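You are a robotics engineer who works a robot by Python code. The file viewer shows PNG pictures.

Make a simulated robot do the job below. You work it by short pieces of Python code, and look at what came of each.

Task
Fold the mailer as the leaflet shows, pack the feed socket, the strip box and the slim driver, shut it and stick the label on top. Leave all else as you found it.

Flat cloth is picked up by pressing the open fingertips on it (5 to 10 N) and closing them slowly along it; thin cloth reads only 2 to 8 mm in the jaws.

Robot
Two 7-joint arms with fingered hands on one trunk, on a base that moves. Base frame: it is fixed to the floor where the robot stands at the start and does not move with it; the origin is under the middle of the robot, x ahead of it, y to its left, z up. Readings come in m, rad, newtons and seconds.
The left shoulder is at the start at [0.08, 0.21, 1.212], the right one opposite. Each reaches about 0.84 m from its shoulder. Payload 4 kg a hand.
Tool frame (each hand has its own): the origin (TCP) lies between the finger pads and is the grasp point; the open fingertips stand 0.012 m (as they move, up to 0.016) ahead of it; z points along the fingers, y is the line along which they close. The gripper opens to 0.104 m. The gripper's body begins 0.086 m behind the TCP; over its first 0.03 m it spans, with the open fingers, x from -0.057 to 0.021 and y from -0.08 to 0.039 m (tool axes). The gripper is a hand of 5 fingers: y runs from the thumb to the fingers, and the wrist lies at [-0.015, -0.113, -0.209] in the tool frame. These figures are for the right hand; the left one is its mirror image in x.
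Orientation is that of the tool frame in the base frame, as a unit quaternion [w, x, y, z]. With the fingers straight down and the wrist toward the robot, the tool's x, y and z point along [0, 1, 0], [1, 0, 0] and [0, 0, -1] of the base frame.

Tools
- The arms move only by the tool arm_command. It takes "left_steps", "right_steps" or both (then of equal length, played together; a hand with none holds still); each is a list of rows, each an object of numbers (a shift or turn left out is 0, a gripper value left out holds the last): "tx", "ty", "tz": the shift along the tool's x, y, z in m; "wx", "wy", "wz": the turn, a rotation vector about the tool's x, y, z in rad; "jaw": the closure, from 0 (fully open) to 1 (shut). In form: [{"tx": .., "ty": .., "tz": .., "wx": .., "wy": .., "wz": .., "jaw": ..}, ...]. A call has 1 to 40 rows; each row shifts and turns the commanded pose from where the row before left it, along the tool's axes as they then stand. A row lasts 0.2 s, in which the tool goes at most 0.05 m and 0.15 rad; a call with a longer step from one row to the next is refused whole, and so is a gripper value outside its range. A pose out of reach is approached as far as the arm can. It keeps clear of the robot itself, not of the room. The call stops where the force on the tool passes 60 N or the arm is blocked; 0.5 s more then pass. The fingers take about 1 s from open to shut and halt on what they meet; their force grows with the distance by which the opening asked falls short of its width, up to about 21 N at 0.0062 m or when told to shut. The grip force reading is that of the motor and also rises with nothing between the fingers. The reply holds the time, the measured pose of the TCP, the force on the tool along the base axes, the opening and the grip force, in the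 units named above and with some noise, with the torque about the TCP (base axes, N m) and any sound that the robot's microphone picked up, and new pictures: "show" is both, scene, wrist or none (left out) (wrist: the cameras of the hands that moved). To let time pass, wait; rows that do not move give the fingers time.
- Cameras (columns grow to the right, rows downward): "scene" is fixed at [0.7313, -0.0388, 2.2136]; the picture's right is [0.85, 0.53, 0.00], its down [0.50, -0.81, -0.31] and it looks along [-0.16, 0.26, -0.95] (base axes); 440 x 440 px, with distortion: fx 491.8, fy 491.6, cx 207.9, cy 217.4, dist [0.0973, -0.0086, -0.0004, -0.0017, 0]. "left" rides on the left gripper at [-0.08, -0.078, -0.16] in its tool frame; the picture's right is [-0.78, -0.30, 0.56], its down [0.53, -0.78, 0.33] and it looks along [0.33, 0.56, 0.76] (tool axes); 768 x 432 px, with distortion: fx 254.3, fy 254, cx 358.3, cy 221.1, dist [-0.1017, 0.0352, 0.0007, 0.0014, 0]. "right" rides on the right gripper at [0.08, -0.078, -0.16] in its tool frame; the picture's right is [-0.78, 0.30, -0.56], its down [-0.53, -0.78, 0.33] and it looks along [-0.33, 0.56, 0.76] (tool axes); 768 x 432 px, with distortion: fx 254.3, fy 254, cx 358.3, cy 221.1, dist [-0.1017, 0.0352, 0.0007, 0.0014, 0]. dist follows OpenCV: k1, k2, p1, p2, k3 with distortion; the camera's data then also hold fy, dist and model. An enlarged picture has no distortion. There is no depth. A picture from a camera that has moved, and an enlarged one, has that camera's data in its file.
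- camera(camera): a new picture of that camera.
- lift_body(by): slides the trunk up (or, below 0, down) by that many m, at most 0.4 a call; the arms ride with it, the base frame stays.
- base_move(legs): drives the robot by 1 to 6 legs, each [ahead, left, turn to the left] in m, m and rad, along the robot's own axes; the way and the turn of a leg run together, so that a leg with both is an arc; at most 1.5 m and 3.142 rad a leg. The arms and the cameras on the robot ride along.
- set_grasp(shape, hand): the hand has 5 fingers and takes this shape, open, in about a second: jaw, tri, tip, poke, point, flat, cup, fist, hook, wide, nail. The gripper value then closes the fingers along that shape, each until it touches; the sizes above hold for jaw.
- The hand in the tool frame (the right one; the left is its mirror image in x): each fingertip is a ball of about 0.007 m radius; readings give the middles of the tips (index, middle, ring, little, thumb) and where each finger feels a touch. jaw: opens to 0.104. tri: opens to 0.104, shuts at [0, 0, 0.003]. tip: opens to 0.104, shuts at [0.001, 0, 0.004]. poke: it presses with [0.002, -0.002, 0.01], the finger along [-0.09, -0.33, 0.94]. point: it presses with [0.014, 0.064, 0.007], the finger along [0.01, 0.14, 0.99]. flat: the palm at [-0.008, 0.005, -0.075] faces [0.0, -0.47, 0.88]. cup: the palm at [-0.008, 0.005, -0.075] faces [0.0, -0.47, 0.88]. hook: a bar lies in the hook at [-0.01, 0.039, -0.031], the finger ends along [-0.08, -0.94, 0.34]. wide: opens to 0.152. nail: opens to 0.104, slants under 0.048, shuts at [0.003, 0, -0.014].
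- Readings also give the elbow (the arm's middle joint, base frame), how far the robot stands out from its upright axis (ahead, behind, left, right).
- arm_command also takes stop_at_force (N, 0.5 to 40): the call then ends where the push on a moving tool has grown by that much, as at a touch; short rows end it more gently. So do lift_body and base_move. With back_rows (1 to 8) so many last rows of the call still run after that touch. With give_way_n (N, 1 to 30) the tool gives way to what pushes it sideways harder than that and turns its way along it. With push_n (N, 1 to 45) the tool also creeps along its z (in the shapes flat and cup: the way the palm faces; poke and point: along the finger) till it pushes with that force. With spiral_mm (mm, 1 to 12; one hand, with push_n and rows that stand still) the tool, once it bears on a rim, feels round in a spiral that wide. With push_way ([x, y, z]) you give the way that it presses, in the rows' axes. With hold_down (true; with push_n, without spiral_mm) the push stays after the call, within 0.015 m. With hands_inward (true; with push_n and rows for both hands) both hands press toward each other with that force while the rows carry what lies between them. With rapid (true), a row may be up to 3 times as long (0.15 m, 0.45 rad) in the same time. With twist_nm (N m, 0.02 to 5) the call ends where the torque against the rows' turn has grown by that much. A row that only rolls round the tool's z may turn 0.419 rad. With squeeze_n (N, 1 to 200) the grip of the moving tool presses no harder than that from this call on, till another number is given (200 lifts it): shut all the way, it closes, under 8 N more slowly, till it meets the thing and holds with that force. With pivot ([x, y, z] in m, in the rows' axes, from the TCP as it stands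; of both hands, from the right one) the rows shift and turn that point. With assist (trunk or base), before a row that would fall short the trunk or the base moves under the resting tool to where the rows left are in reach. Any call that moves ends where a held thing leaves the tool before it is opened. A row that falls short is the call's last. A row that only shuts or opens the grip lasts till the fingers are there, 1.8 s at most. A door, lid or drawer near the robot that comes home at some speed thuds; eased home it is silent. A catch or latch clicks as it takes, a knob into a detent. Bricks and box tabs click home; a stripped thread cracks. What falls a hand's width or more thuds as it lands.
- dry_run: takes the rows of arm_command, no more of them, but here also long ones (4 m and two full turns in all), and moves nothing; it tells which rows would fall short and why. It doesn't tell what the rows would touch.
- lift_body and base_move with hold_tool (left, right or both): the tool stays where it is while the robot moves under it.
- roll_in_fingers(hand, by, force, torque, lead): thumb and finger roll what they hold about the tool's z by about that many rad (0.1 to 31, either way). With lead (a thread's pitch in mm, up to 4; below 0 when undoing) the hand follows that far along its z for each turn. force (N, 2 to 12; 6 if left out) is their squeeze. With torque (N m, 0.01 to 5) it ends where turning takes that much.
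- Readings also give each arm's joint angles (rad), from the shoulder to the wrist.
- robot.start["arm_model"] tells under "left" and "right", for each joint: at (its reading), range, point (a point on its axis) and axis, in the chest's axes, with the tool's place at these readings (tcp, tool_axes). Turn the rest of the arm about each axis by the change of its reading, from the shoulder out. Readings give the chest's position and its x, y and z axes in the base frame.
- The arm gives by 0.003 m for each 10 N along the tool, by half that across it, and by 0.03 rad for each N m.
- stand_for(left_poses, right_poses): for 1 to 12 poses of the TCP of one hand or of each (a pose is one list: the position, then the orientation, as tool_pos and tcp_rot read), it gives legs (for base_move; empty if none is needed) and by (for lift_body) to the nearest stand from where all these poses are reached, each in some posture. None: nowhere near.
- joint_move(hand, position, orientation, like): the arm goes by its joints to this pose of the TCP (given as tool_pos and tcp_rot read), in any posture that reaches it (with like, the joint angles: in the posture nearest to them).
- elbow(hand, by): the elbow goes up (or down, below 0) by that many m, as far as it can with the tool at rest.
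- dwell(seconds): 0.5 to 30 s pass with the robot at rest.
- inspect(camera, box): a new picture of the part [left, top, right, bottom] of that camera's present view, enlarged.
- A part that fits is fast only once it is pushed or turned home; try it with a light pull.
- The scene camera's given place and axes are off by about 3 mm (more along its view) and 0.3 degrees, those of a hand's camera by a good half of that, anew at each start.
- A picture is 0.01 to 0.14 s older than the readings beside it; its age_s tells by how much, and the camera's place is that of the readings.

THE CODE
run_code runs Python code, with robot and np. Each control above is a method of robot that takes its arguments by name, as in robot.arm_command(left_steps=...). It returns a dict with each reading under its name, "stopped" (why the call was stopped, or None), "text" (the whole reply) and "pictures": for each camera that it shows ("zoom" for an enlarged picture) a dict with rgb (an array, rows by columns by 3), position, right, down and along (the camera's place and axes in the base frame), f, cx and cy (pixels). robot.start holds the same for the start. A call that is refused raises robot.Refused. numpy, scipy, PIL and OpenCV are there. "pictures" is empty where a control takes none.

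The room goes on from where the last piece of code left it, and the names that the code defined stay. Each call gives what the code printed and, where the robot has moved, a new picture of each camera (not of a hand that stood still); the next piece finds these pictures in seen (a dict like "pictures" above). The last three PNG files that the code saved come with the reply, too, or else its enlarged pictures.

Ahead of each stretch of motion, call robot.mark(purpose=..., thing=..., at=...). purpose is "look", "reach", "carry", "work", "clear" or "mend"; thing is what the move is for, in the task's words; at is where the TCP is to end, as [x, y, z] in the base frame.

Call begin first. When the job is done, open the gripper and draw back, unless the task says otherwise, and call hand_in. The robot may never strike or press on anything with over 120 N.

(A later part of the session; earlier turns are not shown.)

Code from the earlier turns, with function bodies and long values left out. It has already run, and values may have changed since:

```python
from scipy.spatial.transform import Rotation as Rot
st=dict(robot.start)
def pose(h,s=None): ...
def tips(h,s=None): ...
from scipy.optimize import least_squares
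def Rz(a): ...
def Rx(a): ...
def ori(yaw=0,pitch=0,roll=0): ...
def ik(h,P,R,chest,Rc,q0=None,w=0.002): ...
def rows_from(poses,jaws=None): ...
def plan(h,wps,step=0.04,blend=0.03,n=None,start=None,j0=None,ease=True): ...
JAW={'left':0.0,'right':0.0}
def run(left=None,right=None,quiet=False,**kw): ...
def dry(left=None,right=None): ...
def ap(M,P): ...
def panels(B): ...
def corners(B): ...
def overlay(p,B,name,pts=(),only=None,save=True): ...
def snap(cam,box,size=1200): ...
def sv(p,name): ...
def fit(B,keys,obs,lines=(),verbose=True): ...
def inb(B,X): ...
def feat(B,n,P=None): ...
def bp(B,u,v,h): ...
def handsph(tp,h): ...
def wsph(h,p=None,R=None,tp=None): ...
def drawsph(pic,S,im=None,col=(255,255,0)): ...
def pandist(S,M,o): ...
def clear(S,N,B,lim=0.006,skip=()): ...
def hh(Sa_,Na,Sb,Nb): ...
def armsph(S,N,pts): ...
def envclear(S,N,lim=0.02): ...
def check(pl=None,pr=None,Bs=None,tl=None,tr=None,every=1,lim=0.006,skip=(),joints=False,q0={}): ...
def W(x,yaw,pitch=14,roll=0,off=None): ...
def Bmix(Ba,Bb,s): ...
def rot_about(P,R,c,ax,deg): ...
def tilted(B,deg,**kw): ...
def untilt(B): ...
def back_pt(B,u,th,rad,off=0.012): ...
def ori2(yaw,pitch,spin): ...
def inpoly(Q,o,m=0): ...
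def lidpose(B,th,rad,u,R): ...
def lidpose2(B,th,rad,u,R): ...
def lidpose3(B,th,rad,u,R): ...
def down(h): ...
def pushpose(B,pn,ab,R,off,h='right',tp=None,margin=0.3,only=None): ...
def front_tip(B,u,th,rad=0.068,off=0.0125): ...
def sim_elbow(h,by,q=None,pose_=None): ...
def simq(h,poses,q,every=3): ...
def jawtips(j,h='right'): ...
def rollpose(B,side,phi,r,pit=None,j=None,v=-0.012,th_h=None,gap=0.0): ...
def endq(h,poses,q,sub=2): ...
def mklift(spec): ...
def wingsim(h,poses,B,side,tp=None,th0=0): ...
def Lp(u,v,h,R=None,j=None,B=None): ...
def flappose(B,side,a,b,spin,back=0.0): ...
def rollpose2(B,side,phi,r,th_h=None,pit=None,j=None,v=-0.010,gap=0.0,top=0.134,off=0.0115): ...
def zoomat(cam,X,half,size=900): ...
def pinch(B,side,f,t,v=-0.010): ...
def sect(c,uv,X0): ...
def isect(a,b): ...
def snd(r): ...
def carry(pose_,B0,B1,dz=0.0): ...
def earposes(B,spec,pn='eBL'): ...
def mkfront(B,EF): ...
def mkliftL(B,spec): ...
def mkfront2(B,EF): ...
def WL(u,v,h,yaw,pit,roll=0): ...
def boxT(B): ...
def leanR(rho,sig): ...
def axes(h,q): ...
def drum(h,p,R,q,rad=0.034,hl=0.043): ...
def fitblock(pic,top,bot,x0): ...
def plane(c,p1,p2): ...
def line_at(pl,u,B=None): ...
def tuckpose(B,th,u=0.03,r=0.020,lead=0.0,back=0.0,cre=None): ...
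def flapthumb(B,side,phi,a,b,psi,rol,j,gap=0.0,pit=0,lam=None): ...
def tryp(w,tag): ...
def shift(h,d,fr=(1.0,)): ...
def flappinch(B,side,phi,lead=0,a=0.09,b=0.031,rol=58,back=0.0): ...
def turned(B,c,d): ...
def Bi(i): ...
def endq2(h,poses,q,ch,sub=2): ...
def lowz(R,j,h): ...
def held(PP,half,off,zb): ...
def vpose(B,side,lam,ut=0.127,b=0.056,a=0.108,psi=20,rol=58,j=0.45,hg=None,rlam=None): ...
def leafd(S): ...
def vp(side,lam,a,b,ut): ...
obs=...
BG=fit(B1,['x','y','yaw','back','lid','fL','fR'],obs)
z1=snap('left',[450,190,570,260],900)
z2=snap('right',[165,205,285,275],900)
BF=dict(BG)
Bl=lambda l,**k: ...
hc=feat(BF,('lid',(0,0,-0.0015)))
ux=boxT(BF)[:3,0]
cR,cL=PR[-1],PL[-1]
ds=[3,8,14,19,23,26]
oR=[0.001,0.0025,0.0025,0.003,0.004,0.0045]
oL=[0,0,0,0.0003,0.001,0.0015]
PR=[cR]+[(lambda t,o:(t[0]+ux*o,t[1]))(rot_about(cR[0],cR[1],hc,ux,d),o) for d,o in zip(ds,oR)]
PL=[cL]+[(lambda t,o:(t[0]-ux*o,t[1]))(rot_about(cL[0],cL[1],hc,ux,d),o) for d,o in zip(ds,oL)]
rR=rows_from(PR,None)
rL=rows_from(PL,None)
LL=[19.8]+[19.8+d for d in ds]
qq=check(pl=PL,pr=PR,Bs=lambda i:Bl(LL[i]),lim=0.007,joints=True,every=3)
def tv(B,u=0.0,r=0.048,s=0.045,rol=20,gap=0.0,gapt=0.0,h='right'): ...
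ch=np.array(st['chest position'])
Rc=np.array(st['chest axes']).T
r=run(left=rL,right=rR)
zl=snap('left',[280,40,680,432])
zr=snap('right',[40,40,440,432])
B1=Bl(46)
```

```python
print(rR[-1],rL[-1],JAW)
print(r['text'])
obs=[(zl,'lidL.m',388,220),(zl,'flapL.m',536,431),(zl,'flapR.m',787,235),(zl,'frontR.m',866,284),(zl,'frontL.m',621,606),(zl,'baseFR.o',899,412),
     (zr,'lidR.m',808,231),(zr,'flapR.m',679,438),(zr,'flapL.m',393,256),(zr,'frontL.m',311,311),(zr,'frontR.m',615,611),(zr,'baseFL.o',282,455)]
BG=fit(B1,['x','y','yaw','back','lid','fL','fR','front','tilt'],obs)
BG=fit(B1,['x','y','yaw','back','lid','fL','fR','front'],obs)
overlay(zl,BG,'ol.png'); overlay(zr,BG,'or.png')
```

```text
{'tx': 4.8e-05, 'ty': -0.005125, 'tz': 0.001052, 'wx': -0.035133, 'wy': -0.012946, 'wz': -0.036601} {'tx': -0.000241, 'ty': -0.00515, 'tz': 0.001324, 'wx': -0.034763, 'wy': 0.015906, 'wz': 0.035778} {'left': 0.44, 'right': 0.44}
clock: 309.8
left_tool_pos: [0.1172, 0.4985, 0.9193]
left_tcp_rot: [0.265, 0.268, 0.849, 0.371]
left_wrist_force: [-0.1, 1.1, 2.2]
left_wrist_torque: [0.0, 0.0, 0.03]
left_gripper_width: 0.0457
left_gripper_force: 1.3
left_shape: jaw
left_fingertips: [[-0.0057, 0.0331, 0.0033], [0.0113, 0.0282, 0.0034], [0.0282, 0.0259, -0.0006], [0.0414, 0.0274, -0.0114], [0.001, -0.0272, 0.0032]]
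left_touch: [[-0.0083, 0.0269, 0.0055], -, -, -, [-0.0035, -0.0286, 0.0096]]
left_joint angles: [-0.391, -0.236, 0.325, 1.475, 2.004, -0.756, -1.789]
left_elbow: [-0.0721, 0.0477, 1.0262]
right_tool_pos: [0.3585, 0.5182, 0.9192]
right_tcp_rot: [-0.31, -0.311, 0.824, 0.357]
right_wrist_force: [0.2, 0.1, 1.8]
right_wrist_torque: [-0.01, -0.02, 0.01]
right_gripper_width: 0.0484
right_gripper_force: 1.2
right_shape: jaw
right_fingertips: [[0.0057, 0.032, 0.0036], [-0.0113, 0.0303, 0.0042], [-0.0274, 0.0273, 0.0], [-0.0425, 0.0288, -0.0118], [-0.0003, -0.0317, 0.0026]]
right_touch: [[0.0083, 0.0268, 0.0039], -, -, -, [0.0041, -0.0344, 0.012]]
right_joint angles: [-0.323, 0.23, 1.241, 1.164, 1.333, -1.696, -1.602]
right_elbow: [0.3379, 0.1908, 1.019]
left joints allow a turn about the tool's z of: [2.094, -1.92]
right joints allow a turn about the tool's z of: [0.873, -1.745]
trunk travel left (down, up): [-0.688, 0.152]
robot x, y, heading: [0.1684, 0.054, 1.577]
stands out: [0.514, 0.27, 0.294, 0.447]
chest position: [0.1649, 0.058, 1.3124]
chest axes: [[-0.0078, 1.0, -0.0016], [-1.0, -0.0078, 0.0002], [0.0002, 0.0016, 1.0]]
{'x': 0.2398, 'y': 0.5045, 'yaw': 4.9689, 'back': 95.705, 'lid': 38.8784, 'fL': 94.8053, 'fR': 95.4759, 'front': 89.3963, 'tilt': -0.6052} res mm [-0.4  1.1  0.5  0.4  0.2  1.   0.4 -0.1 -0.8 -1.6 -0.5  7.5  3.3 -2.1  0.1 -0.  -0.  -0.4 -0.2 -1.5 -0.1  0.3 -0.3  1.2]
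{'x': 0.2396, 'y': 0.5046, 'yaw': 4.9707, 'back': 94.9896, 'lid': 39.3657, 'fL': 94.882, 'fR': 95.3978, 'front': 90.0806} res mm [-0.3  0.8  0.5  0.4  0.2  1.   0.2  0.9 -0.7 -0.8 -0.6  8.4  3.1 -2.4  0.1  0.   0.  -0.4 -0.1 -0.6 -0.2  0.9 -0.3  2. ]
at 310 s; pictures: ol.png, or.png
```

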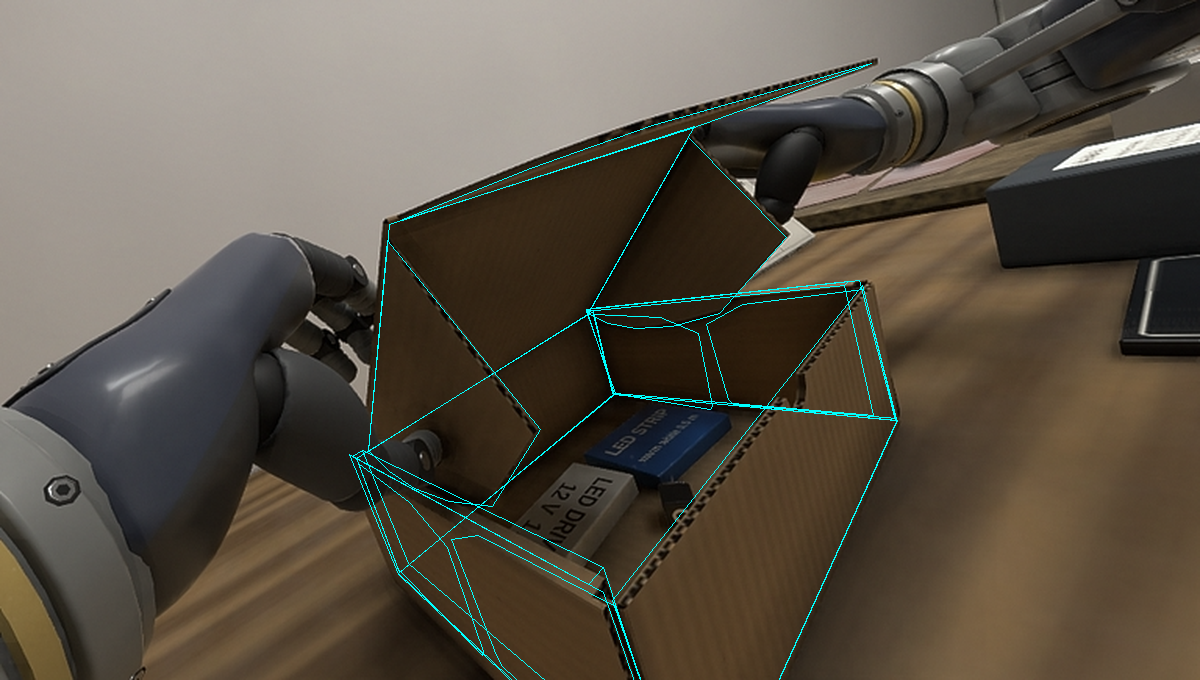

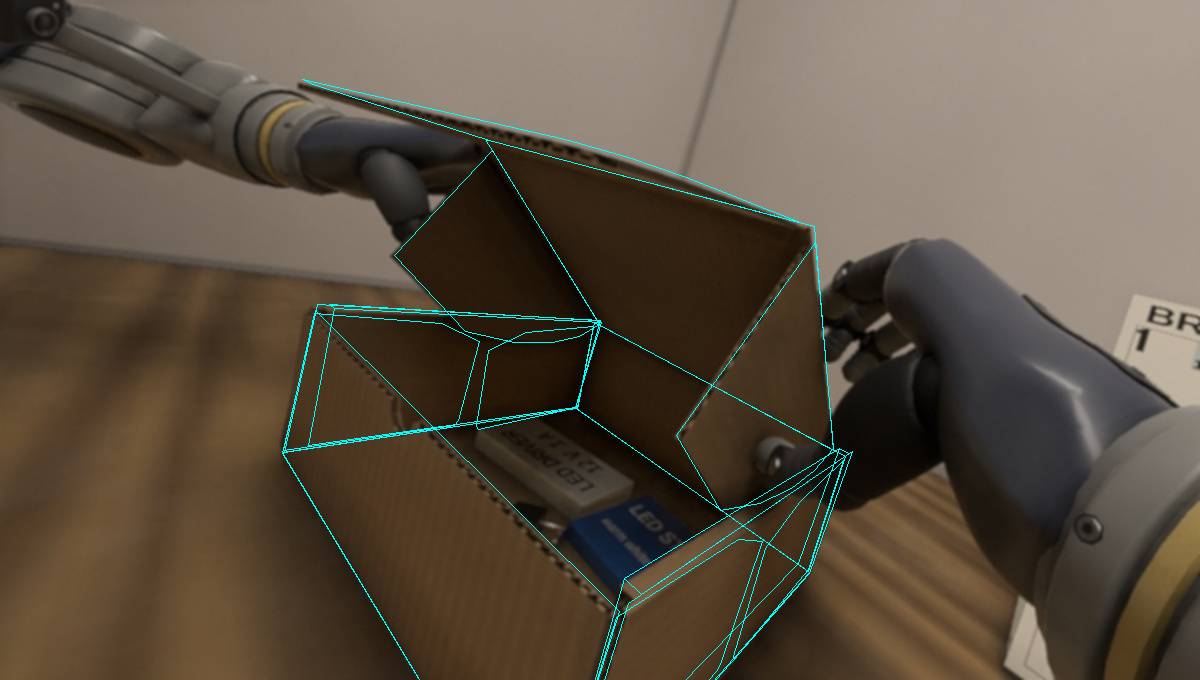

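```python
BF=dict(BG,tuck=49)
SH={h:jawtips(1,h) for h in('left','right')}
def touch(B,h,pn,ab,R,gap=0.0,tp=None):
    "closed fingertips on the outer face of a panel; the nearest tip's centre is over ab"
    tp=SH[h] if tp is None else tp; M=panels(B)[pn][0]; n=M[:3,2]
    k=int(np.argmax((tp@R.T)@n)); X=ap(M,[ab[0],ab[1],-0.003-0.0085-gap])
    return X-R@tp[k],R,k
qL0=np.array(st['left_joint angles']);qR0=np.array(st['right_joint angles'])
RL0=pose('left')[1];RR0=pose('right')[1]
ang=lambda A,B:np.degrees(Rot.from_matrix(A.T@B).magnitude())
for yw_ in(-45,-60,-75):
  for pit in(5,20,35):
    for rol in(0,-20):
        R=ori(BF['yaw']+yw_,pit,rol); q=qL0; txt=''
        for lam in(44.4,66,90):
            B=Bl(lam,tuck=49 if lam<50 else 100); p,_,k=touch(B,'left','lid',(-0.01,0.125),R)
            q,e,pts=ik('left',p,R,ch,Rc,q); S,N=armsph(*wsph('left',p,R,SH['left']),pts)
            if lam!=66: txt+=' | %d k%d %s %s'%(lam,k,q.round(1),clear(S,N,B,0.004,('fL','fR')))
        print(yw_,pit,rol,'rot %.0f'%ang(R,RL0),txt)
```

```text
-45 5 0 rot 50  | 44 k4 [-0.7  0.3  0.2  1.7  0.1 -1.3 -0.2] lid/thumbtip(out)1 | 90 k4 [-0.8  0.1  0.1  1.6  0.  -1.  -0.1] lid/idxtip(out)1 lid/midtip(out)1 lid/thumbtip(out)1
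-45 5 -20 rot 48  | 44 k4 [-0.5  0.4  0.2  1.6  0.4 -1.3 -0.2] lid/thumbtip(out)1 | 90 k2 [-0.6  0.1  0.1  1.6  0.4 -1.  -0.1] lid/midtip(out)3 lid/ringtip(out)1
-45 20 0 rot 36  | 44 k4 [-0.7  0.1  0.2  1.8  0.2 -0.9 -0.2] lid/thumbtip(out)1 | 90 k4 [-0.8 -0.1  0.1  1.7  0.1 -0.6 -0.1] lid/thumbtip(out)1
-45 20 -20 rot 33  | 44 k4 [-0.6  0.1  0.3  1.7  0.6 -1.  -0.3] lid/thumbtip(out)1 | 90 k2 [-0.7 -0.1  0.1  1.7  0.6 -0.6 -0.2] lid/midtip(out)3 lid/ringtip(out)1 lid/thumbtip(out)2
-45 35 0 rot 23  | 44 k4 [-0.5 -0.1 -0.   1.8  0.4 -0.5 -0.4] lid/thenar(out)-1 lid/thumb(out)0 lid/thumbtip(out)1 tuck/thenar(out)0 tuck/thumb(out)1 | 90 k4 [-0.6 -0.2 -0.1  1.6  0.4 -0.2 -0.4] lid/thumbtip(out)1
-45 35 -20 rot 18  | 44 k4 [-0.5 -0.   0.1  1.7  0.8 -0.6 -0.5] lid/thumb(out)2 lid/thumbtip(out)1 | 90 k4 [-0.6 -0.2  0.1  1.6  1.2 -0.3 -0.9] lid/ringtip(out)3 lid/thumbtip(out)1
-60 5 0 rot 53  | 44 k4 [-0.6  0.4  0.1  1.6  0.3 -1.3 -0.5] lid/idxtip(out)3 lid/thumbtip(out)1 | 90 k4 [-0.6  0.1  0.1  1.6  0.3 -1.1 -0.5] lid/idxtip(out)1 lid/midtip(out)1 lid/thumbtip(out)1
-60 5 -20 rot 53  | 44 k4 [-0.4  0.5  0.1  1.5  0.6 -1.4 -0.4] lid/thumbtip(out)1 | 90 k2 [-0.5  0.2  0.   1.5  0.6 -1.2 -0.5] lid/midtip(out)3 lid/ringtip(out)1
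-60 20 0 rot 39  | 44 k4 [-0.6  0.2  0.2  1.7  0.5 -1.1 -0.6] lid/thumbtip(out)1 | 90 k4 [-0.7 -0.   0.1  1.6  0.6 -0.8 -0.7] lid/thumbtip(out)1
-60 20 -20 rot 39  | 44 k4 [-0.4  0.3  0.2  1.6  0.8 -1.2 -0.6] lid/thumbtip(out)1 | 90 k2 [-0.5 -0.   0.1  1.6  0.9 -0.9 -0.7] lid/midtip(out)3 lid/ringtip(out)1 lid/thumbtip(out)2
-60 35 0 rot 27  | 44 k4 [-0.5  0.   0.2  1.7  0.9 -0.8 -1. ] lid/thenar(out)4 lid/thumb(out)2 lid/thumbtip(out)1 | 90 k4 [-0.6 -0.1  0.1  1.6  1.2 -0.5 -1.3] lid/thumbtip(out)1
-60 35 -20 rot 25  | 44 k4 [-0.5  0.1  0.2  1.6  1.1 -0.9 -0.8] lid/thumbtip(out)1 | 90 k4 [-0.5 -0.1  0.2  1.5  1.3 -0.7 -1.1] lid/ringtip(out)3 lid/thumbtip(out)1
-75 5 0 rot 60  | 44 k0 [-0.4  0.4  0.   1.6  0.5 -1.5 -0.8] lid/idxtip(out)1 lid/thumbtip(out)2 | 90 k4 [-0.5  0.2  0.   1.5  0.5 -1.2 -0.8] lid/idxtip(out)1 lid/midtip(out)1 lid/thumbtip(out)1
-75 5 -20 rot 62  | 44 k4 [-0.3  0.6 -0.1  1.3  0.8 -1.5 -0.7] lid/idxtip(out)2 lid/thumbtip(out)1 | 90 k2 [-0.3  0.3 -0.1  1.4  0.8 -1.4 -0.7] lid/midtip(out)3 lid/ringtip(out)1
-75 20 0 rot 48  | 44 k4 [-0.4  0.3  0.1  1.6  0.7 -1.3 -0.9] lid/idxtip(out)2 lid/thumbtip(out)1 | 90 k4 [-0.5  0.1  0.1  1.5  0.8 -1.  -1.1] lid/thumbtip(out)1
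-75 20 -20 rot 49  | 44 k4 [-0.3  0.4  0.1  1.4  0.9 -1.4 -0.8] lid/thumbtip(out)1 | 90 k2 [-0.3  0.1  0.   1.4  1.  -1.2 -0.9] lid/midtip(out)3 lid/ringtip(out)1 lid/thumbtip(out)2
-75 35 0 rot 38  | 44 k4 [-0.4  0.2  0.2  1.6  1.1 -1.1 -1.2] lid/thumbtip(out)1 | 90 k4 [-0.4 -0.   0.2  1.4  1.3 -0.9 -1.5] lid/thumbtip(out)1
-75 35 -20 rot 37  | 44 k4 [-0.3  0.3  0.2  1.4  1.2 -1.2 -1. ] lid/thumbtip(out)1 | 90 k4 [-0.4  0.1  0.2  1.3  1.3 -1.1 -1.2] lid/ringtip(out)3 lid/thumbtip(out)1
at 310 s; pictures: none, as the robot has not moved
```

```python
RLp=ori(BF['yaw']-65,15,-8)
seq=((44.4,49),(46,70),(49,92),(54,112),(66,112))
def Lp(B,gap=0.0,ab=(-0.02,0.12)): return touch(B,'left','lid',ab,RLp,gap)[:2]
for yw_,rol,p0,p1 in((15,25,15,55),(30,20,20,55),(30,35,20,55),(45,15,25,60),(15,40,20,55)):
    q=qR0; ql=qL0; print('yaw',yw_,'roll',rol,p0,p1)
    for lam,tau in seq:
        B=Bl(lam,tuck=tau); f=np.interp(lam+tau,[93,178],[p0,p1]); R=Rz(BF['yaw'])@Rx(f)@ori(yw_*0.5,0,rol) if False else ori(BF['yaw']+yw_,f,rol*0.6) 
        R=Rz(BF['yaw'])@Rx(f)@ori(yw_-15,0,rol)
        p,_,k=touch(B,'right','tuck',(0.005,0.05),R)
        q,e,pts=ik('right',p,R,ch,Rc,q); S,N=armsph(*wsph('right',p,R,SH['right']),pts)
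        pl,Rl=Lp(B); ql,e2,pts2=ik('left',pl,Rl,ch,Rc,ql); S2,N2=armsph(*wsph('left',pl,Rl,SH['left']),pts2)
        print('  ',lam,tau,'rot %.0f'%ang(R,RR0),'k',k,q.round(2),round(e,3),clear(S,N,B,0.006,('fL','fR')),envclear(S,N),hh(S2,N2,S,N),'wrist',(p+R@[-0.015,-0.113,-0.209]).round(2))
```

```text
yaw 15 roll 25 15 55
   44.4 49 rot 44 k 2 [-0.02 -0.51 -0.15  2.32  0.32 -0.89  0.05] 0.0 tuck/midtip(out)4 tuck/ringtip(out)1 tuck/littip(out)6  thenar-idx 46 wrist [0.34 0.26 1.15]
   46 70 rot 35 k 2 [-0.23 -0.68 -0.03  2.2   0.48 -0.4  -0.12] 0.0 tuck/mid(out)5 tuck/midtip(out)4 tuck/ring(out)3 tuck/ringtip(out)1 tuck/littip(out)6  thenar-mid 53 wrist [0.35 0.23 1.1 ]
   49 92 rot 28 k 2 [-0.54 -0.72  0.07  1.98  0.46  0.11 -0.05] 0.0 tuck/mid(out)1 tuck/midtip(out)1 tuck/ring(out)-1 tuck/ringtip(out)-1 tuck/lit(out)6 tuck/littip(out)5  thenar-mid 54 wrist [0.35 0.21 1.03]
   54 112 rot 25 k 2 [-0.67 -0.65  0.09  1.71  0.37  0.52  0.01] 0.0 tuck/mid(out)-3 tuck/midtip(out)-3 tuck/ring(out)-5 tuck/ringtip(out)-5 tuck/lit(out)2 tuck/littip(out)2  thumbtip-mid 46 wrist [0.35 0.21 0.96]
   66 112 rot 25 k 2 [-0.71 -0.58  0.07  1.47  0.32  0.78  0.04] 0.0 lid/mid(in)6 tuck/idx(out)5 tuck/idxtip(out)5 tuck/mid(out)-5 tuck/midtip(out)-5 tuck/ring(out)-7 tuck/ringtip(out)-7 tuck/lit(out)-0 tuck/littip(out)-0  thumbtip-mid 45 wrist [0.35 0.2  0.9 ]
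yaw 30 roll 20 20 55
   44.4 49 rot 37 k 4 [-0.3  -0.39  0.24  2.26  0.59 -0.98 -0.28] 0.0 tuck/idxtip(out)6 tuck/midtip(out)1 tuck/ringtip(out)1 tuck/thumbtip(out)1  idx-mid 37 wrist [0.37 0.29 1.15]
   46 70 rot 31 k 2 [-0.37 -0.66  0.1   2.2   0.64 -0.46 -0.44] 0.0 tuck/mid(out)5 tuck/midtip(out)2 tuck/ring(out)4 tuck/ringtip(out)1  thenar-mid 52 wrist [0.36 0.24 1.1 ]
   49 92 rot 26 k 2 [-0.72 -0.74  0.19  2.01  0.64  0.04 -0.39] 0.0 tuck/mid(out)2 tuck/midtip(out)2 tuck/ring(out)-0 tuck/ringtip(out)-0 tuck/littip(out)6  thenar-mid 53 wrist [0.36 0.22 1.04]
   54 112 rot 25 k 2 [-0.89 -0.7   0.2   1.77  0.54  0.42 -0.31] 0.0 tuck/mid(out)-2 tuck/midtip(out)-2 tuck/ring(out)-5 tuck/ringtip(out)-5 tuck/lit(out)2 tuck/littip(out)2  idxtip-ring 47 wrist [0.36 0.22 0.97]
   66 112 rot 26 k 2 [-0.94 -0.64  0.17  1.56  0.48  0.66 -0.28] 0.0 front/thumbtip(out)5 lid/ring(in)5 tuck/mid(out)-4 tuck/midtip(out)-4 tuck/ring(out)-7 tuck/ringtip(out)-7 tuck/lit(out)-1 tuck/littip(out)-1  idxtip-ring 44 wrist [0.36 0.21 0.92]
yaw 30 roll 35 20 55
   44.4 49 rot 33 k 2 [-0.29 -0.43  0.34  2.21  0.98 -1.05 -0.4 ] 0.0 tuck/midtip(out)5 tuck/ringtip(out)1 tuck/littip(out)4  thenar-mid 48 wrist [0.4  0.29 1.13]
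   46 70 rot 24 k 2 [-0.24 -0.57  0.27  2.11  1.24 -0.81 -0.81] 0.0 tuck/ring(out)4 tuck/ringtip(out)1 tuck/littip(out)3  thenar-mid 54 wrist [0.4  0.26 1.09]
   49 92 rot 15 k 3 [-0.09 -0.61  0.09  1.93  1.6  -0.72 -1.41] 0.0 tuck/mid(out)5 tuck/midtip(out)5 tuck/ring(out)-1 tuck/ringtip(out)-1 tuck/lit(out)2 tuck/littip(out)1  thenar-mid 53 wrist [0.39 0.24 1.02]
   54 112 rot 11 k 3 [ 0.07 -0.56  0.02  1.7   1.88 -0.87 -1.88] 0.0 tuck/mid(out)3 tuck/midtip(out)3 tuck/ring(out)-3 tuck/ringtip(out)-3 tuck/lit(out)-2 tuck/littip(out)-2  thumb-ring 46 wrist [0.39 0.24 0.96]
   66 112 rot 11 k 3 [ 0.15 -0.51  0.    1.49  2.01 -1.01 -2.13] 0.0 front/midtip(out)5 front/ringtip(in)5 tuck/mid(out)2 tuck/midtip(out)2 tuck/ring(out)-5 tuck/ringtip(out)-5 tuck/lit(out)-4 tuck/littip(out)-4  thumbtip-ring 44 wrist [0.39 0.23 0.91]
yaw 45 roll 15 25 60
   44.4 49 rot 36 k 4 [-0.4  -0.38  0.32  2.26  0.66 -1.01 -0.57] 0.0 tuck/idxtip(out)5 tuck/midtip(out)4 tuck/thumbtip(out)1  palm-mid 35 wrist [0.38 0.29 1.15]
   46 70 rot 33 k 1 [-0.46 -0.65  0.26  2.19  0.87 -0.54 -0.87] 0.0 tuck/idxtip(out)4 tuck/mid(out)5 tuck/midtip(out)1 tuck/ringtip(out)2 tuck/thumbtip(out)2  thenar-mid 54 wrist [0.38 0.25 1.1 ]
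   49 92 rot 33 k 2 [-0.19 -0.69  0.04  1.99  1.57 -0.43 -1.82] 0.0 tuck/mid(out)2 tuck/midtip(out)2 tuck/ring(out)2 tuck/ringtip(out)1  thenar-ring 57 wrist [0.37 0.23 1.03]
   54 112 rot 35 k 2 [ 0.12 -0.64 -0.06  1.76  1.95 -0.7  -2.42] 0.0 tuck/mid(out)0 tuck/midtip(out)0 tuck/ring(out)-3 tuck/ringtip(out)-3 tuck/lit(out)4 tuck/littip(out)4  idxtip-ring 49 wrist [0.37 0.22 0.97]
   66 112 rot 37 k 2 [ 0.23 -0.6  -0.08  1.55  2.09 -0.89 -2.68] 0.0 front/idxtip(out)2 front/midtip(in)4 front/thumbtip(out)3 tuck/mid(out)-1 tuck/midtip(out)-1 tuck/ring(out)-5 tuck/ringtip(out)-5 tuck/lit(out)1 tuck/littip(out)1  idxtip-ring 48 wrist [0.37 0.21 0.92]
yaw 15 roll 40 20 55
   44.4 49 rot 36 k 2 [-0.06 -0.56  0.12  2.21  1.02 -0.83 -0.37] 0.0 tuck/ringtip(out)1 tuck/littip(out)1  palm-mid 54 wrist [0.39 0.26 1.11]
   46 70 rot 28 k 3 [-0.   -0.67  0.    2.07  1.39 -0.63 -0.91] 0.0 tuck/ring(out)4 tuck/ringtip(out)1 tuck/lit(out)5 tuck/littip(out)1  thenar-mid 51 wrist [0.37 0.24 1.06]
   49 92 rot 20 k 3 [ 0.21 -0.65 -0.07  1.86  1.78 -0.79 -1.49] 0.0 tuck/ring(out)-0 tuck/ringtip(out)-0 tuck/lit(out)1 tuck/littip(out)1  thenar-mid 52 wrist [0.38 0.23 1.  ]
   54 112 rot 15 k 3 [ 0.34 -0.57 -0.11  1.6   2.   -1.   -1.85] 0.0 tuck/mid(out)2 tuck/midtip(out)2 tuck/ring(out)-4 tuck/ringtip(out)-4 tuck/lit(out)-2 tuck/littip(out)-2  thumbtip-ring 46 wrist [0.37 0.23 0.94]
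   66 112 rot 15 k 3 [ 0.39 -0.51 -0.11  1.38  2.09 -1.16 -2.06] 0.0 tuck/mid(out)-0 tuck/midtip(out)-0 tuck/ring(out)-6 tuck/ringtip(out)-6 tuck/lit(out)-4 tuck/littip(out)-4  idxtip-ring 44 wrist [0.38 0.22 0.88]
at 310 s; pictures: none, as the robot has not moved
```

```python
B=Bl(44.4,tuck=49,fL=93,fR=93)
p0,R0=PL[-1]; print(inb(B,p0))
pc,_,k=touch(B,'left','lid',(-0.012,0.12),RLp,-0.002)
ph,_,_=touch(B,'left','lid',(-0.03,0.12),RLp,0.016)
mid=lambda A,C,f:A@Rot.from_rotvec(f*Rot.from_matrix(A.T@C).as_rotvec()).as_matrix()
wl=[(p0+boxT(B)[:3,:3]@np.array([-0.04,0.008,0.016]),mid(R0,RLp,0.08),0.5),
    (bp(B,-0.155,0.018,0.205),mid(R0,RLp,0.55),0.85),
    (bp(B,-0.09,0.016,0.212),RLp,1.0),(ph,RLp,1.0),(pc,RLp,1.0)]
rL,PLn=plan('left',wl,step=0.032,blend=0.025,start=PL[-1],j0=0.46)
js=[0.5]+[x['jaw'] for x in rL]; print(len(rL),np.round(js,2))
qq=check(pl=PLn,Bs=B,tl=lambda i:jawtips(js[max(i-1,0)],'left'),lim=0.008,joints=True)
dry(left=rL)
```

```text
[-0.1212  0.0056  0.1369]
14 [0.5  0.47 0.49 0.58 0.67 0.75 0.84 0.89 0.92 0.96 1.   1.   1.   1.   1.  ]
0 idxtip-idxtip 195  | L: lid/idxtip(out)-1 lid/midtip(out)5 fL/thumbtip(out)0  [-0.39 -0.23  0.33  1.47  2.   -0.75 -1.78] | R: lid/idxtip(out)-2 lid/midtip(out)1 lid/ringtip(out)7 fR/midtip(in)5 fR/ringtip(out)8 fR/thumb(out)5 fR/thumbtip(out)-4  
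1 idxtip-idxtip 205  | L: lid/idxtip(out)3  [-0.4  -0.23  0.37  1.49  1.94 -0.78 -1.72]
2 idxtip-idxtip 224  | L:   [-0.4  -0.21  0.46  1.53  1.8  -0.87 -1.59]
3 idxtip-idxtip 231  | L:   [-0.4  -0.17  0.54  1.61  1.58 -0.96 -1.4 ]
4 idxtip-idxtip 231  | L:   [-0.41 -0.12  0.57  1.67  1.4  -1.05 -1.25]
5 idx-idxtip 230  | L:   [-0.4  -0.05  0.59  1.72  1.24 -1.16 -1.13]
6 idx-idx 227  | L:   [-0.39  0.03  0.59  1.76  1.11 -1.28 -1.04]
7 idx-idx 214  | L:   [-0.41  0.1   0.57  1.77  0.98 -1.36 -0.97]
8 idx-idx 197  | L:   [-0.43  0.17  0.53  1.76  0.87 -1.42 -0.91]
9 idx-idx 180  | L:   [-0.45  0.25  0.48  1.74  0.77 -1.49 -0.87]
10 idx-idx 155  | L:   [-0.48  0.31  0.43  1.7   0.67 -1.51 -0.82]
11 idx-idx 126  | L:   [-0.53  0.34  0.4   1.65  0.63 -1.44 -0.78]
12 idx-idx 100  | L:   [-0.58  0.34  0.37  1.61  0.61 -1.37 -0.75]
13 idx-idx 84  | L: lid/idxtip(out)8 lid/thumbtip(out)4  [-0.61  0.33  0.36  1.59  0.59 -1.32 -0.72]
14 idx-idx 78  | L: lid/idxtip(out)2 lid/thumb(out)7 lid/thumbtip(out)-1  [-0.63  0.32  0.35  1.59  0.59 -1.3  -0.71]
every row is in reach
at 310 s; pictures: scene
```

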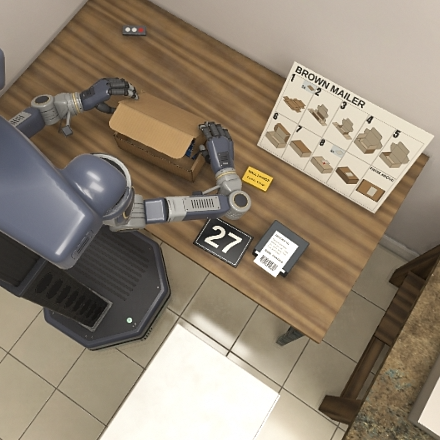

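```python
robot.mark(purpose='reach',thing='mailer lid',at=[float(x) for x in pc])
r=run(left=rL[:8])
for h in('left','right'): print(h,np.array([inb(BF,t) for t in tips(h)]).round(4).tolist())
zr=snap('right',[40,40,440,432]); overlay(zr,B,'or.png')
```

```text
t=312.1 stopped=None
  l p=[0.1148, 0.5101, 0.989] F=[-0.1, -0.4, 0.0] w=0.0122 g=7.6 elbow=[-0.0165, 0.1593, 1.0163]
  r p=[0.3588, 0.5181, 0.9192] F=[-0.2, 1.1, 1.9] w=0.0483 g=0.1 elbow=[0.3371, 0.189, 1.0168]
  > right_touch: [[0.0087, 0.0269, 0.0052], -, -, -, [0.0032, -0.0352, 0.0114]]
  > left joints allow a turn about the tool's z of: [2.967, -4.538]
left [[-0.1126, 0.0158, 0.2083], [-0.119, 0.0319, 0.2069], [-0.1287, 0.0455, 0.2069], [-0.1394, 0.0588, 0.2159], [-0.1305, 0.0124, 0.2018]]
right [[0.1058, 0.0194, 0.1614], [0.1171, 0.0293, 0.1551], [0.1323, 0.0356, 0.1485], [0.1502, 0.0419, 0.1532], [0.1266, -0.0137, 0.1088]]
at 312 s; pictures: scene, left, or.png
```

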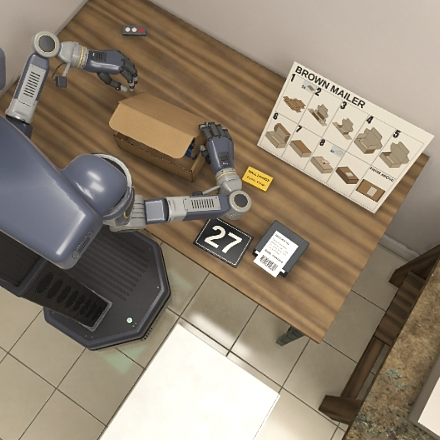

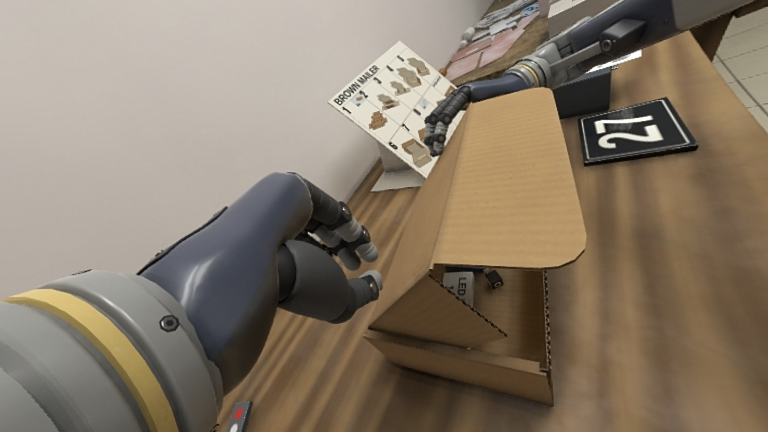

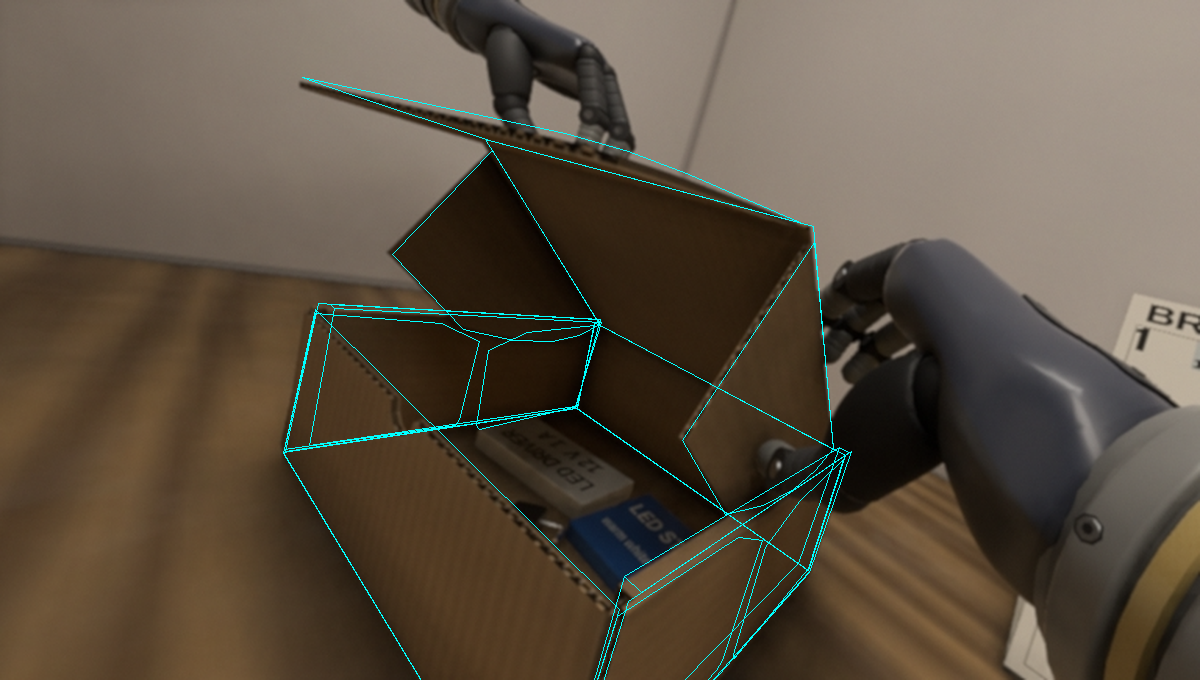

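```python
zl=snap('left',[340,60,640,432],900); overlay(zl,B,'ol.png')
r=run(left=rL[8:])
print(np.array([inb(BF,t) for t in tips('left')]).round(4).tolist())
```

```text
t=313.8 stopped=None
  l p=[0.2317, 0.5115, 0.9648] F=[0.6, 1.7, 0.1] w=0.0 g=11.9 elbow=[0.0154, 0.1898, 1.0243]
  r p=[0.3589, 0.518, 0.919] F=[0.1, 1.1, 2.0] w=0.0482 g=0.1 elbow=[0.3371, 0.189, 1.0168]
  > right_touch: [[0.0081, 0.0269, 0.0052], -, -, -, [0.0032, -0.0349, 0.0111]]
  > left joints allow a turn about the tool's z of: [2.793, -3.84]
[[0.0004, 0.0029, 0.1796], [-0.0077, 0.0185, 0.1786], [-0.0155, 0.0343, 0.1795], [-0.0235, 0.0491, 0.1891], [-0.0095, 0.0072, 0.1785]]
at 314 s; pictures: scene, left, ol.png
```

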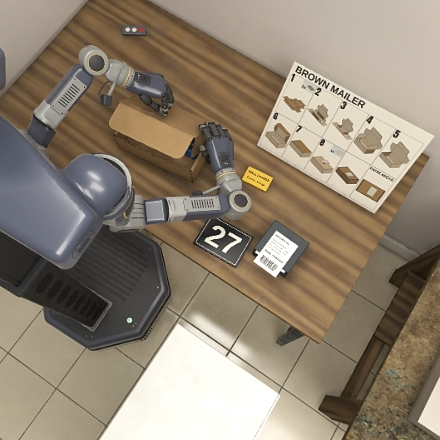

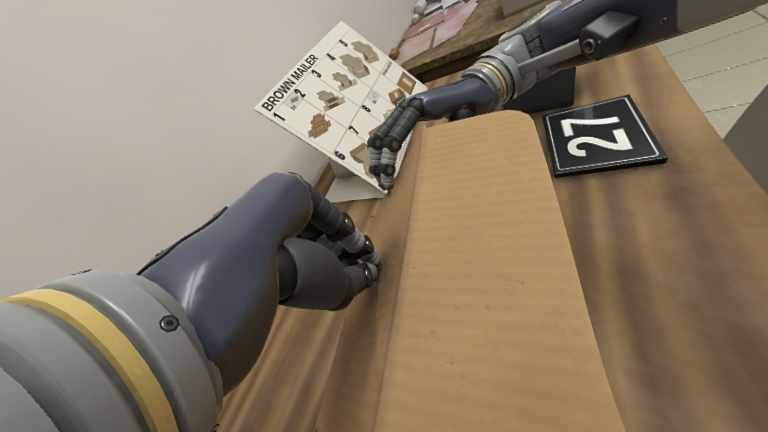

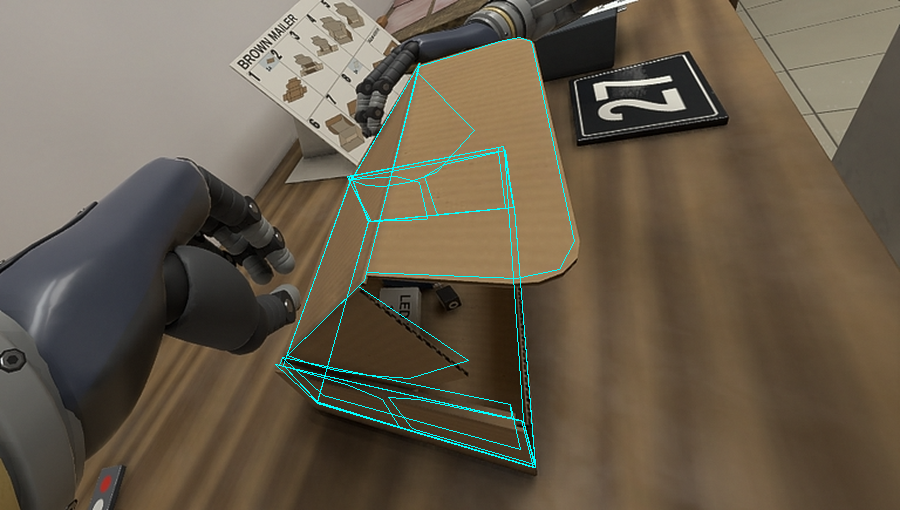

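```python
print([j['range'] for j in robot.start['arm_model']['right']['joints']] if 'joints' in robot.start['arm_model']['right'] else robot.start['arm_model']['right'].keys())
print(st['left_fingertips'])
SH['left']=np.array(st['left_fingertips']); SH['right']=SH['left']*[-1,1,1]
def touch2(B,h,pn,ab,R,gap=0.0,tp=None):
    "the hand's foremost finger part lies on the outer face of a panel at ab"
    tp=SH[h] if tp is None else tp; M=panels(B)[pn][0]; n=M[:3,2]
    S,N=handsph(tp,h); ok=np.array([any(x.startswith(k) for k in('idx','mid','ring','lit','thumb')) for x in N])&(S[:,2]>-0.03)
    X=S[:,:3]@R.T; d=np.where(ok,X@n+S[:,3],-9); w=np.exp((d-d.max())/0.002); w/=w.sum(); c=w@X
    p=ap(M,[ab[0],ab[1],-0.003])-c; p=p+n*((c@n)-d.max()-0.0005-gap)
    return p,R,N[int(d.argmax())]
def Rp(lam,tau,gap=0.0,r=0.05,u=-0.003):
    B=Bl(lam,tuck=tau); f=np.interp(lam+tau,[93,178],[22,60]); R=Rz(BF['yaw'])@Rx(f)@ori(15,0,28)
    return touch2(B,'right','tuck',(u,r),R,gap)
p0,R0=PR[-1]
ph,Rh,_=Rp(44.4,49,0.012)
wr=[(p0+boxT(B)[:3,:3]@np.array([0.04,0.006,0.016]),mid(R0,Rh,0.08),0.5),
    (bp(B,0.165,-0.03,0.215),mid(R0,Rh,0.5),0.8),
    (bp(B,0.13,-0.075,0.25),mid(R0,Rh,0.85),1.0),(ph+[0.03,0,0.012],Rh,1.0),(ph,Rh,1.0)]
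rR,PRn=plan('right',wr,step=0.035,blend=0.025,start=PR[-1],j0=0.46)
js=[0.5]+[x['jaw'] for x in rR]; print(len(rR),np.round(js,2))
qq=check(pr=PRn,Bs=B,tr=lambda i:jawtips(js[max(i-1,0)],'right'),lim=0.01,joints=True)
seq=[(44.4,50),(44.8,60),(45.5,71),(47,83),(49,94),(51,104),(53,111),(54,113)]
PRb=[PRn[-1]]+[Rp(l,t,r=np.interp(t,[50,113],[0.052,0.046]))[:2] for l,t in seq]
PLb=[PLn[-1]]+[rot_about(PLn[-1][0],PLn[-1][1],feat(B,('lid',(0,0,-0.0015))),boxT(B)[:3,0],l-44.4)[:1]+(RLp,) for l,t in seq]
S_=[(44.4,49)]+seq
qb=check(pl=PLb,pr=PRb,Bs=lambda i:Bl(S_[i][0],tuck=S_[i][1]),tr=SH['right'],lim=0.004,joints=True,q0=qq,skip=('fL','fR'))
dry(right=rR+rows_from(PRb,None),left=[{}]*len(rR)+rows_from(PLb,None))
```

```text
dict_keys(['at', 'range', 'point', 'axis', 'slides', 'tcp', 'tool_axes'])
[[-0.0071, 0.0039, 0.0049], [0.0105, 0.0035, 0.0033], [0.0278, 0.004, -0.0001], [0.0431, 0.0061, -0.0118], [0.0011, -0.003, 0.003]]
12 [0.5  0.47 0.5  0.64 0.77 0.88 0.98 1.   1.   1.   1.   1.   1.  ]
0 idx-idx 81  | L: lid/idx(out)10 lid/idxtip(out)-1 lid/midtip(out)9 lid/thumb(out)8 lid/thumbtip(out)1   | R: lid/idxtip(out)-0 lid/midtip(out)4 fR/midtip(in)8 fR/thumb(out)6 fR/thumbtip(out)-3 bR/thumbtip(out)9  [-0.32  0.23  1.24  1.16  1.33 -1.69 -1.61]
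1 idx-idx 90  | R: lid/idxtip(out)4 lid/midtip(out)10 fR/idxtip(in)8 fR/thumbtip(out)8  [-0.26  0.26  1.23  1.16  1.29 -1.72 -1.59]
2 idx-idxtip 108  | R:   [-0.17  0.31  1.2   1.2   1.21 -1.77 -1.52]
3 idx-idxtip 112  | R:   [-0.23  0.25  1.22  1.41  1.21 -1.76 -1.34]
4 idx-idxtip 116  | R:   [-0.3   0.18  1.22  1.61  1.21 -1.73 -1.15]
5 idx-idx 115  | R:   [-0.38  0.05  1.19  1.81  1.24 -1.65 -0.96]
6 idx-idx 111  | R:   [-0.39 -0.11  1.08  1.99  1.25 -1.54 -0.77]
7 idx-mid 98  | R:   [-0.38 -0.26  0.91  2.12  1.23 -1.38 -0.65]
8 idx-mid 81  | R:   [-0.38 -0.37  0.75  2.21  1.16 -1.22 -0.56]
9 palm-mid 66  | R:   [-0.39 -0.45  0.58  2.28  1.03 -1.09 -0.45]
10 palm-mid 55  | R:   [-0.4  -0.48  0.43  2.31  0.88 -0.99 -0.34]
11 thenar-mid 43  | R:   [-0.41 -0.49  0.33  2.3   0.77 -0.92 -0.27]
12 thenar-mid 38  | R:   [-0.42 -0.48  0.29  2.3   0.73 -0.9  -0.25]
0 thenar-mid 38  | L: lid/idxtip(out)-0 lid/thumbtip(out)2  [-0.73  0.34  0.48  1.59  0.56 -1.32 -0.74] | R:   [-0.42 -0.48  0.29  2.3   0.73 -0.9  -0.25]
1 thenar-mid 41  | L: lid/idxtip(out)-0 lid/thumbtip(out)2  [-0.73  0.34  0.48  1.59  0.56 -1.32 -0.74] | R: tuck/midtip(out)4 tuck/ringtip(out)1  [-0.42 -0.52  0.28  2.26  0.75 -0.83 -0.29]
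2 thenar-mid 45  | L: lid/idxtip(out)-0 lid/thumbtip(out)2  [-0.73  0.33  0.48  1.59  0.57 -1.31 -0.74] | R: tuck/ringtip(out)0  [-0.45 -0.61  0.25  2.22  0.85 -0.63 -0.44]
3 thenar-mid 50  | L: lid/idxtip(out)-0 lid/thumbtip(out)2  [-0.74  0.33  0.48  1.6   0.57 -1.31 -0.74] | R: tuck/ring(out)4 tuck/ringtip(out)0  [-0.57 -0.69  0.26  2.14  1.03 -0.39 -0.64]
4 thenar-mid 55  | L: lid/idxtip(out)-0 lid/thumbtip(out)2  [-0.74  0.32  0.48  1.6   0.57 -1.3  -0.74] | R: tuck/ring(out)1 tuck/ringtip(out)1 tuck/littip(out)3  [-1.02 -0.81  0.35  2.03  1.02  0.07 -0.51]
5 thenar-mid 57  | L: lid/idxtip(out)-0 lid/thumbtip(out)2  [-0.75  0.3   0.48  1.61  0.57 -1.29 -0.74] | R: tuck/ring(out)1 tuck/ringtip(out)1 tuck/littip(out)4  [-1.18 -0.82  0.32  1.91  0.92  0.34 -0.41]
6 idxtip-ring 55  | L: lid/idxtip(out)-0 lid/thumbtip(out)2  [-0.75  0.29  0.48  1.61  0.58 -1.28 -0.74] | R: tuck/ring(out)1 tuck/ringtip(out)1  [-1.26 -0.8   0.31  1.79  0.84  0.53 -0.36]
7 idxtip-ring 52  | L: lid/idxtip(out)-0 lid/thumbtip(out)2  [-0.76  0.28  0.48  1.61  0.58 -1.27 -0.74] | R: tuck/ring(out)1 tuck/ringtip(out)1  [-1.3  -0.76  0.3   1.69  0.78  0.65 -0.33]
8 idxtip-ring 51  | L: lid/idxtip(out)0 lid/thumbtip(out)2  [-0.76  0.27  0.48  1.62  0.58 -1.27 -0.73] | R: tuck/ring(out)0 tuck/ringtip(out)0  [-1.31 -0.75  0.3   1.65  0.76  0.69 -0.33]
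every row is in reach
at 314 s; pictures: scene
```

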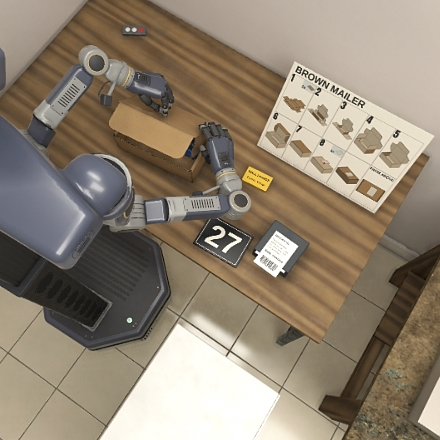

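```python
print(robot.start['arm_model']['right']['range'])
def Rp(lam,tau,gap=0.0,r=0.05,u=-0.003):
    B=Bl(lam,tuck=tau); f=np.interp(lam+tau,[93,178],[18,58]); R=Rz(BF['yaw'])@Rx(f)@ori(18,0,36)
    return touch2(B,'right','tuck',(u,r),R,gap)
ph,Rh,_=Rp(44.4,49,0.012)
wr=[(p0+boxT(B)[:3,:3]@np.array([0.04,0.006,0.016]),mid(R0,Rh,0.08),0.5),
    (bp(B,0.165,-0.03,0.215),mid(R0,Rh,0.5),0.8),
    (bp(B,0.13,-0.075,0.255),mid(R0,Rh,0.85),1.0),(ph+[0.03,0,0.012],Rh,1.0),(ph,Rh,1.0)]
rR,PRn=plan('right',wr,step=0.035,blend=0.025,start=PR[-1],j0=0.46)
js=[0.5]+[x['jaw'] for x in rR]
qq=check(pr=PRn,Bs=B,tr=lambda i:jawtips(js[max(i-1,0)],'right'),lim=0.01,joints=True)
seq=[(44.4,50),(44.8,60),(45.5,71),(47,83),(49,94),(51,104),(53,111),(54,113),(58,113),(62,113),(65,113)]
PRb=[PRn[-1]]+[Rp(l,t,r=np.interp(l+t,[94,167,178],[0.052,0.046,0.042]))[:2] for l,t in seq]
PLb=[PLn[-1]]+[rot_about(PLn[-1][0],PLn[-1][1],feat(B,('lid',(0,0,-0.0015))),boxT(B)[:3,0],l-44.4)[:1]+(RLp,) for l,t in seq]
S_=[(44.4,49)]+seq
qb=check(pl=PLb,pr=PRb,Bs=lambda i:Bl(S_[i][0],tuck=S_[i][1]),tr=SH['right'],lim=0.005,joints=True,q0=qq,skip=('fL','fR'))
dry(right=rR+rows_from(PRb,None),left=[{}]*len(rR)+rows_from(PLb,None))
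```

```text
[[-1.8675, 1.8675], [-1.15192, 2.16421], [-2.56563, 2.56563], [0.03491, 2.56563], [-2.86234, 2.86234], [-2.00713, 2.00713], [-3.00197, 3.00197]]
0 idx-idx 81  | L: lid/idx(out)10 lid/idxtip(out)-1 lid/midtip(out)9 lid/thumb(out)8 lid/thumbtip(out)1   | R: lid/idxtip(out)-0 lid/midtip(out)4 fR/midtip(in)8 fR/thumb(out)6 fR/thumbtip(out)-3 bR/thumbtip(out)9  [-0.32  0.23  1.24  1.16  1.33 -1.69 -1.61]
1 idx-idx 90  | R: lid/idxtip(out)4 lid/midtip(out)9 fR/idxtip(in)8 fR/thumbtip(out)7  [-0.26  0.26  1.22  1.16  1.28 -1.73 -1.59]
2 idx-idxtip 107  | R:   [-0.15  0.32  1.19  1.18  1.2  -1.78 -1.53]
3 idx-idxtip 112  | R:   [-0.16  0.3   1.19  1.34  1.16 -1.81 -1.36]
4 idx-idxtip 115  | R:   [-0.19  0.28  1.19  1.5   1.13 -1.84 -1.18]
5 idx-idxtip 117  | R:   [-0.23  0.25  1.18  1.66  1.11 -1.87 -1.02]
6 idx-idx 114  | R:   [-0.3   0.19  1.18  1.82  1.1  -1.88 -0.85]
7 idx-mid 108  | R:   [-0.38  0.09  1.15  1.96  1.13 -1.83 -0.69]
8 idx-mid 92  | R:   [-0.42 -0.09  1.02  2.05  1.19 -1.64 -0.58]
9 idx-mid 78  | R:   [-0.44 -0.22  0.87  2.13  1.19 -1.47 -0.49]
10 palm-mid 62  | R:   [-0.46 -0.31  0.73  2.2   1.13 -1.34 -0.4 ]
11 thenar-mid 53  | R:   [-0.48 -0.36  0.62  2.24  1.05 -1.22 -0.32]
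12 thenar-mid 41  | R:   [-0.5  -0.38  0.53  2.24  0.98 -1.14 -0.28]
13 thenar-mid 36  | R:   [-0.51 -0.39  0.5   2.23  0.95 -1.11 -0.26]
0 thenar-mid 37  | L: lid/idxtip(out)-0 lid/thumbtip(out)2  [-0.73  0.34  0.48  1.59  0.56 -1.32 -0.74] | R:   [-0.51 -0.39  0.5   2.23  0.95 -1.11 -0.26]
1 thenar-mid 40  | L: lid/idxtip(out)-0 lid/thumbtip(out)2  [-0.73  0.34  0.48  1.59  0.56 -1.32 -0.74] | R: tuck/ringtip(out)1 tuck/littip(out)3  [-0.51 -0.42  0.48  2.2   0.97 -1.05 -0.31]
2 thenar-mid 45  | L: lid/idxtip(out)-0 lid/thumbtip(out)2  [-0.73  0.33  0.48  1.59  0.57 -1.31 -0.74] | R: tuck/ring(out)4 tuck/ringtip(out)1 tuck/littip(out)2  [-0.49 -0.52  0.42  2.17  1.07 -0.88 -0.48]
3 thenar-mid 51  | L: lid/idxtip(out)-0 lid/thumbtip(out)2  [-0.74  0.33  0.48  1.6   0.57 -1.31 -0.74] | R: tuck/ring(out)2 tuck/ringtip(out)0 tuck/lit(out)5 tuck/littip(out)1  [-0.48 -0.59  0.36  2.11  1.22 -0.72 -0.72]
4 thenar-ring 54  | L: lid/idxtip(out)-0 lid/thumbtip(out)2  [-0.74  0.32  0.48  1.6   0.57 -1.3  -0.74] | R: tuck/ring(out)0 tuck/ringtip(out)0 tuck/lit(out)2 tuck/littip(out)1  [-0.41 -0.62  0.29  2.01  1.48 -0.64 -1.1 ]
5 thumb-ring 55  | L: lid/idxtip(out)-0 lid/thumbtip(out)2  [-0.75  0.3   0.48  1.61  0.57 -1.29 -0.74] | R: tuck/ring(out)0 tuck/ringtip(out)0 tuck/lit(out)2 tuck/littip(out)2  [-0.29 -0.62  0.21  1.9   1.71 -0.68 -1.47]
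6 thumb-ring 54  | L: lid/idxtip(out)-0 lid/thumbtip(out)2  [-0.75  0.29  0.48  1.61  0.58 -1.28 -0.74] | R: tuck/ring(out)1 tuck/ringtip(out)1 tuck/lit(out)1 tuck/littip(out)1  [-0.19 -0.59  0.16  1.79  1.87 -0.76 -1.75]
7 idxtip-ring 50  | L: lid/idxtip(out)-0 lid/thumbtip(out)2  [-0.76  0.28  0.48  1.61  0.58 -1.27 -0.74] | R: tuck/ring(out)1 tuck/ringtip(out)1 tuck/lit(out)1 tuck/littip(out)1  [-0.13 -0.56  0.13  1.7   1.96 -0.83 -1.92]
8 idxtip-ring 49  | L: lid/idxtip(out)0 lid/thumbtip(out)2  [-0.76  0.27  0.48  1.62  0.58 -1.27 -0.73] | R: tuck/ring(out)0 tuck/ringtip(out)0 tuck/lit(out)1 tuck/littip(out)1  [-0.11 -0.55  0.12  1.66  1.99 -0.86 -1.98]
9 idxtip-ring 48  | L: lid/idxtip(out)0 lid/thumbtip(out)2  [-0.77  0.24  0.48  1.62  0.59 -1.24 -0.73] | R: tuck/ring(out)1 tuck/ringtip(out)1 tuck/lit(out)1 tuck/littip(out)1  [-0.08 -0.54  0.11  1.6   2.04 -0.91 -2.07]
10 idxtip-ring 47  | L: lid/idxtip(out)0 lid/thumbtip(out)1  [-0.78  0.22  0.48  1.62  0.6  -1.22 -0.73] | R: tuck/ring(out)1 tuck/ringtip(out)1 tuck/lit(out)0 tuck/littip(out)0  [-0.05 -0.52  0.1   1.53  2.08 -0.96 -2.16]
11 idxtip-ring 46  | L: lid/idxtip(out)0 lid/thumbtip(out)1  [-0.79  0.2   0.47  1.62  0.61 -1.2  -0.74] | R: front/ringtip(out)2 tuck/ring(out)1 tuck/ringtip(out)1 tuck/lit(out)0 tuck/littip(out)0  [-0.03 -0.5   0.09  1.47  2.11 -1.   -2.22]
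every row is in reach
at 314 s; pictures: scene
```

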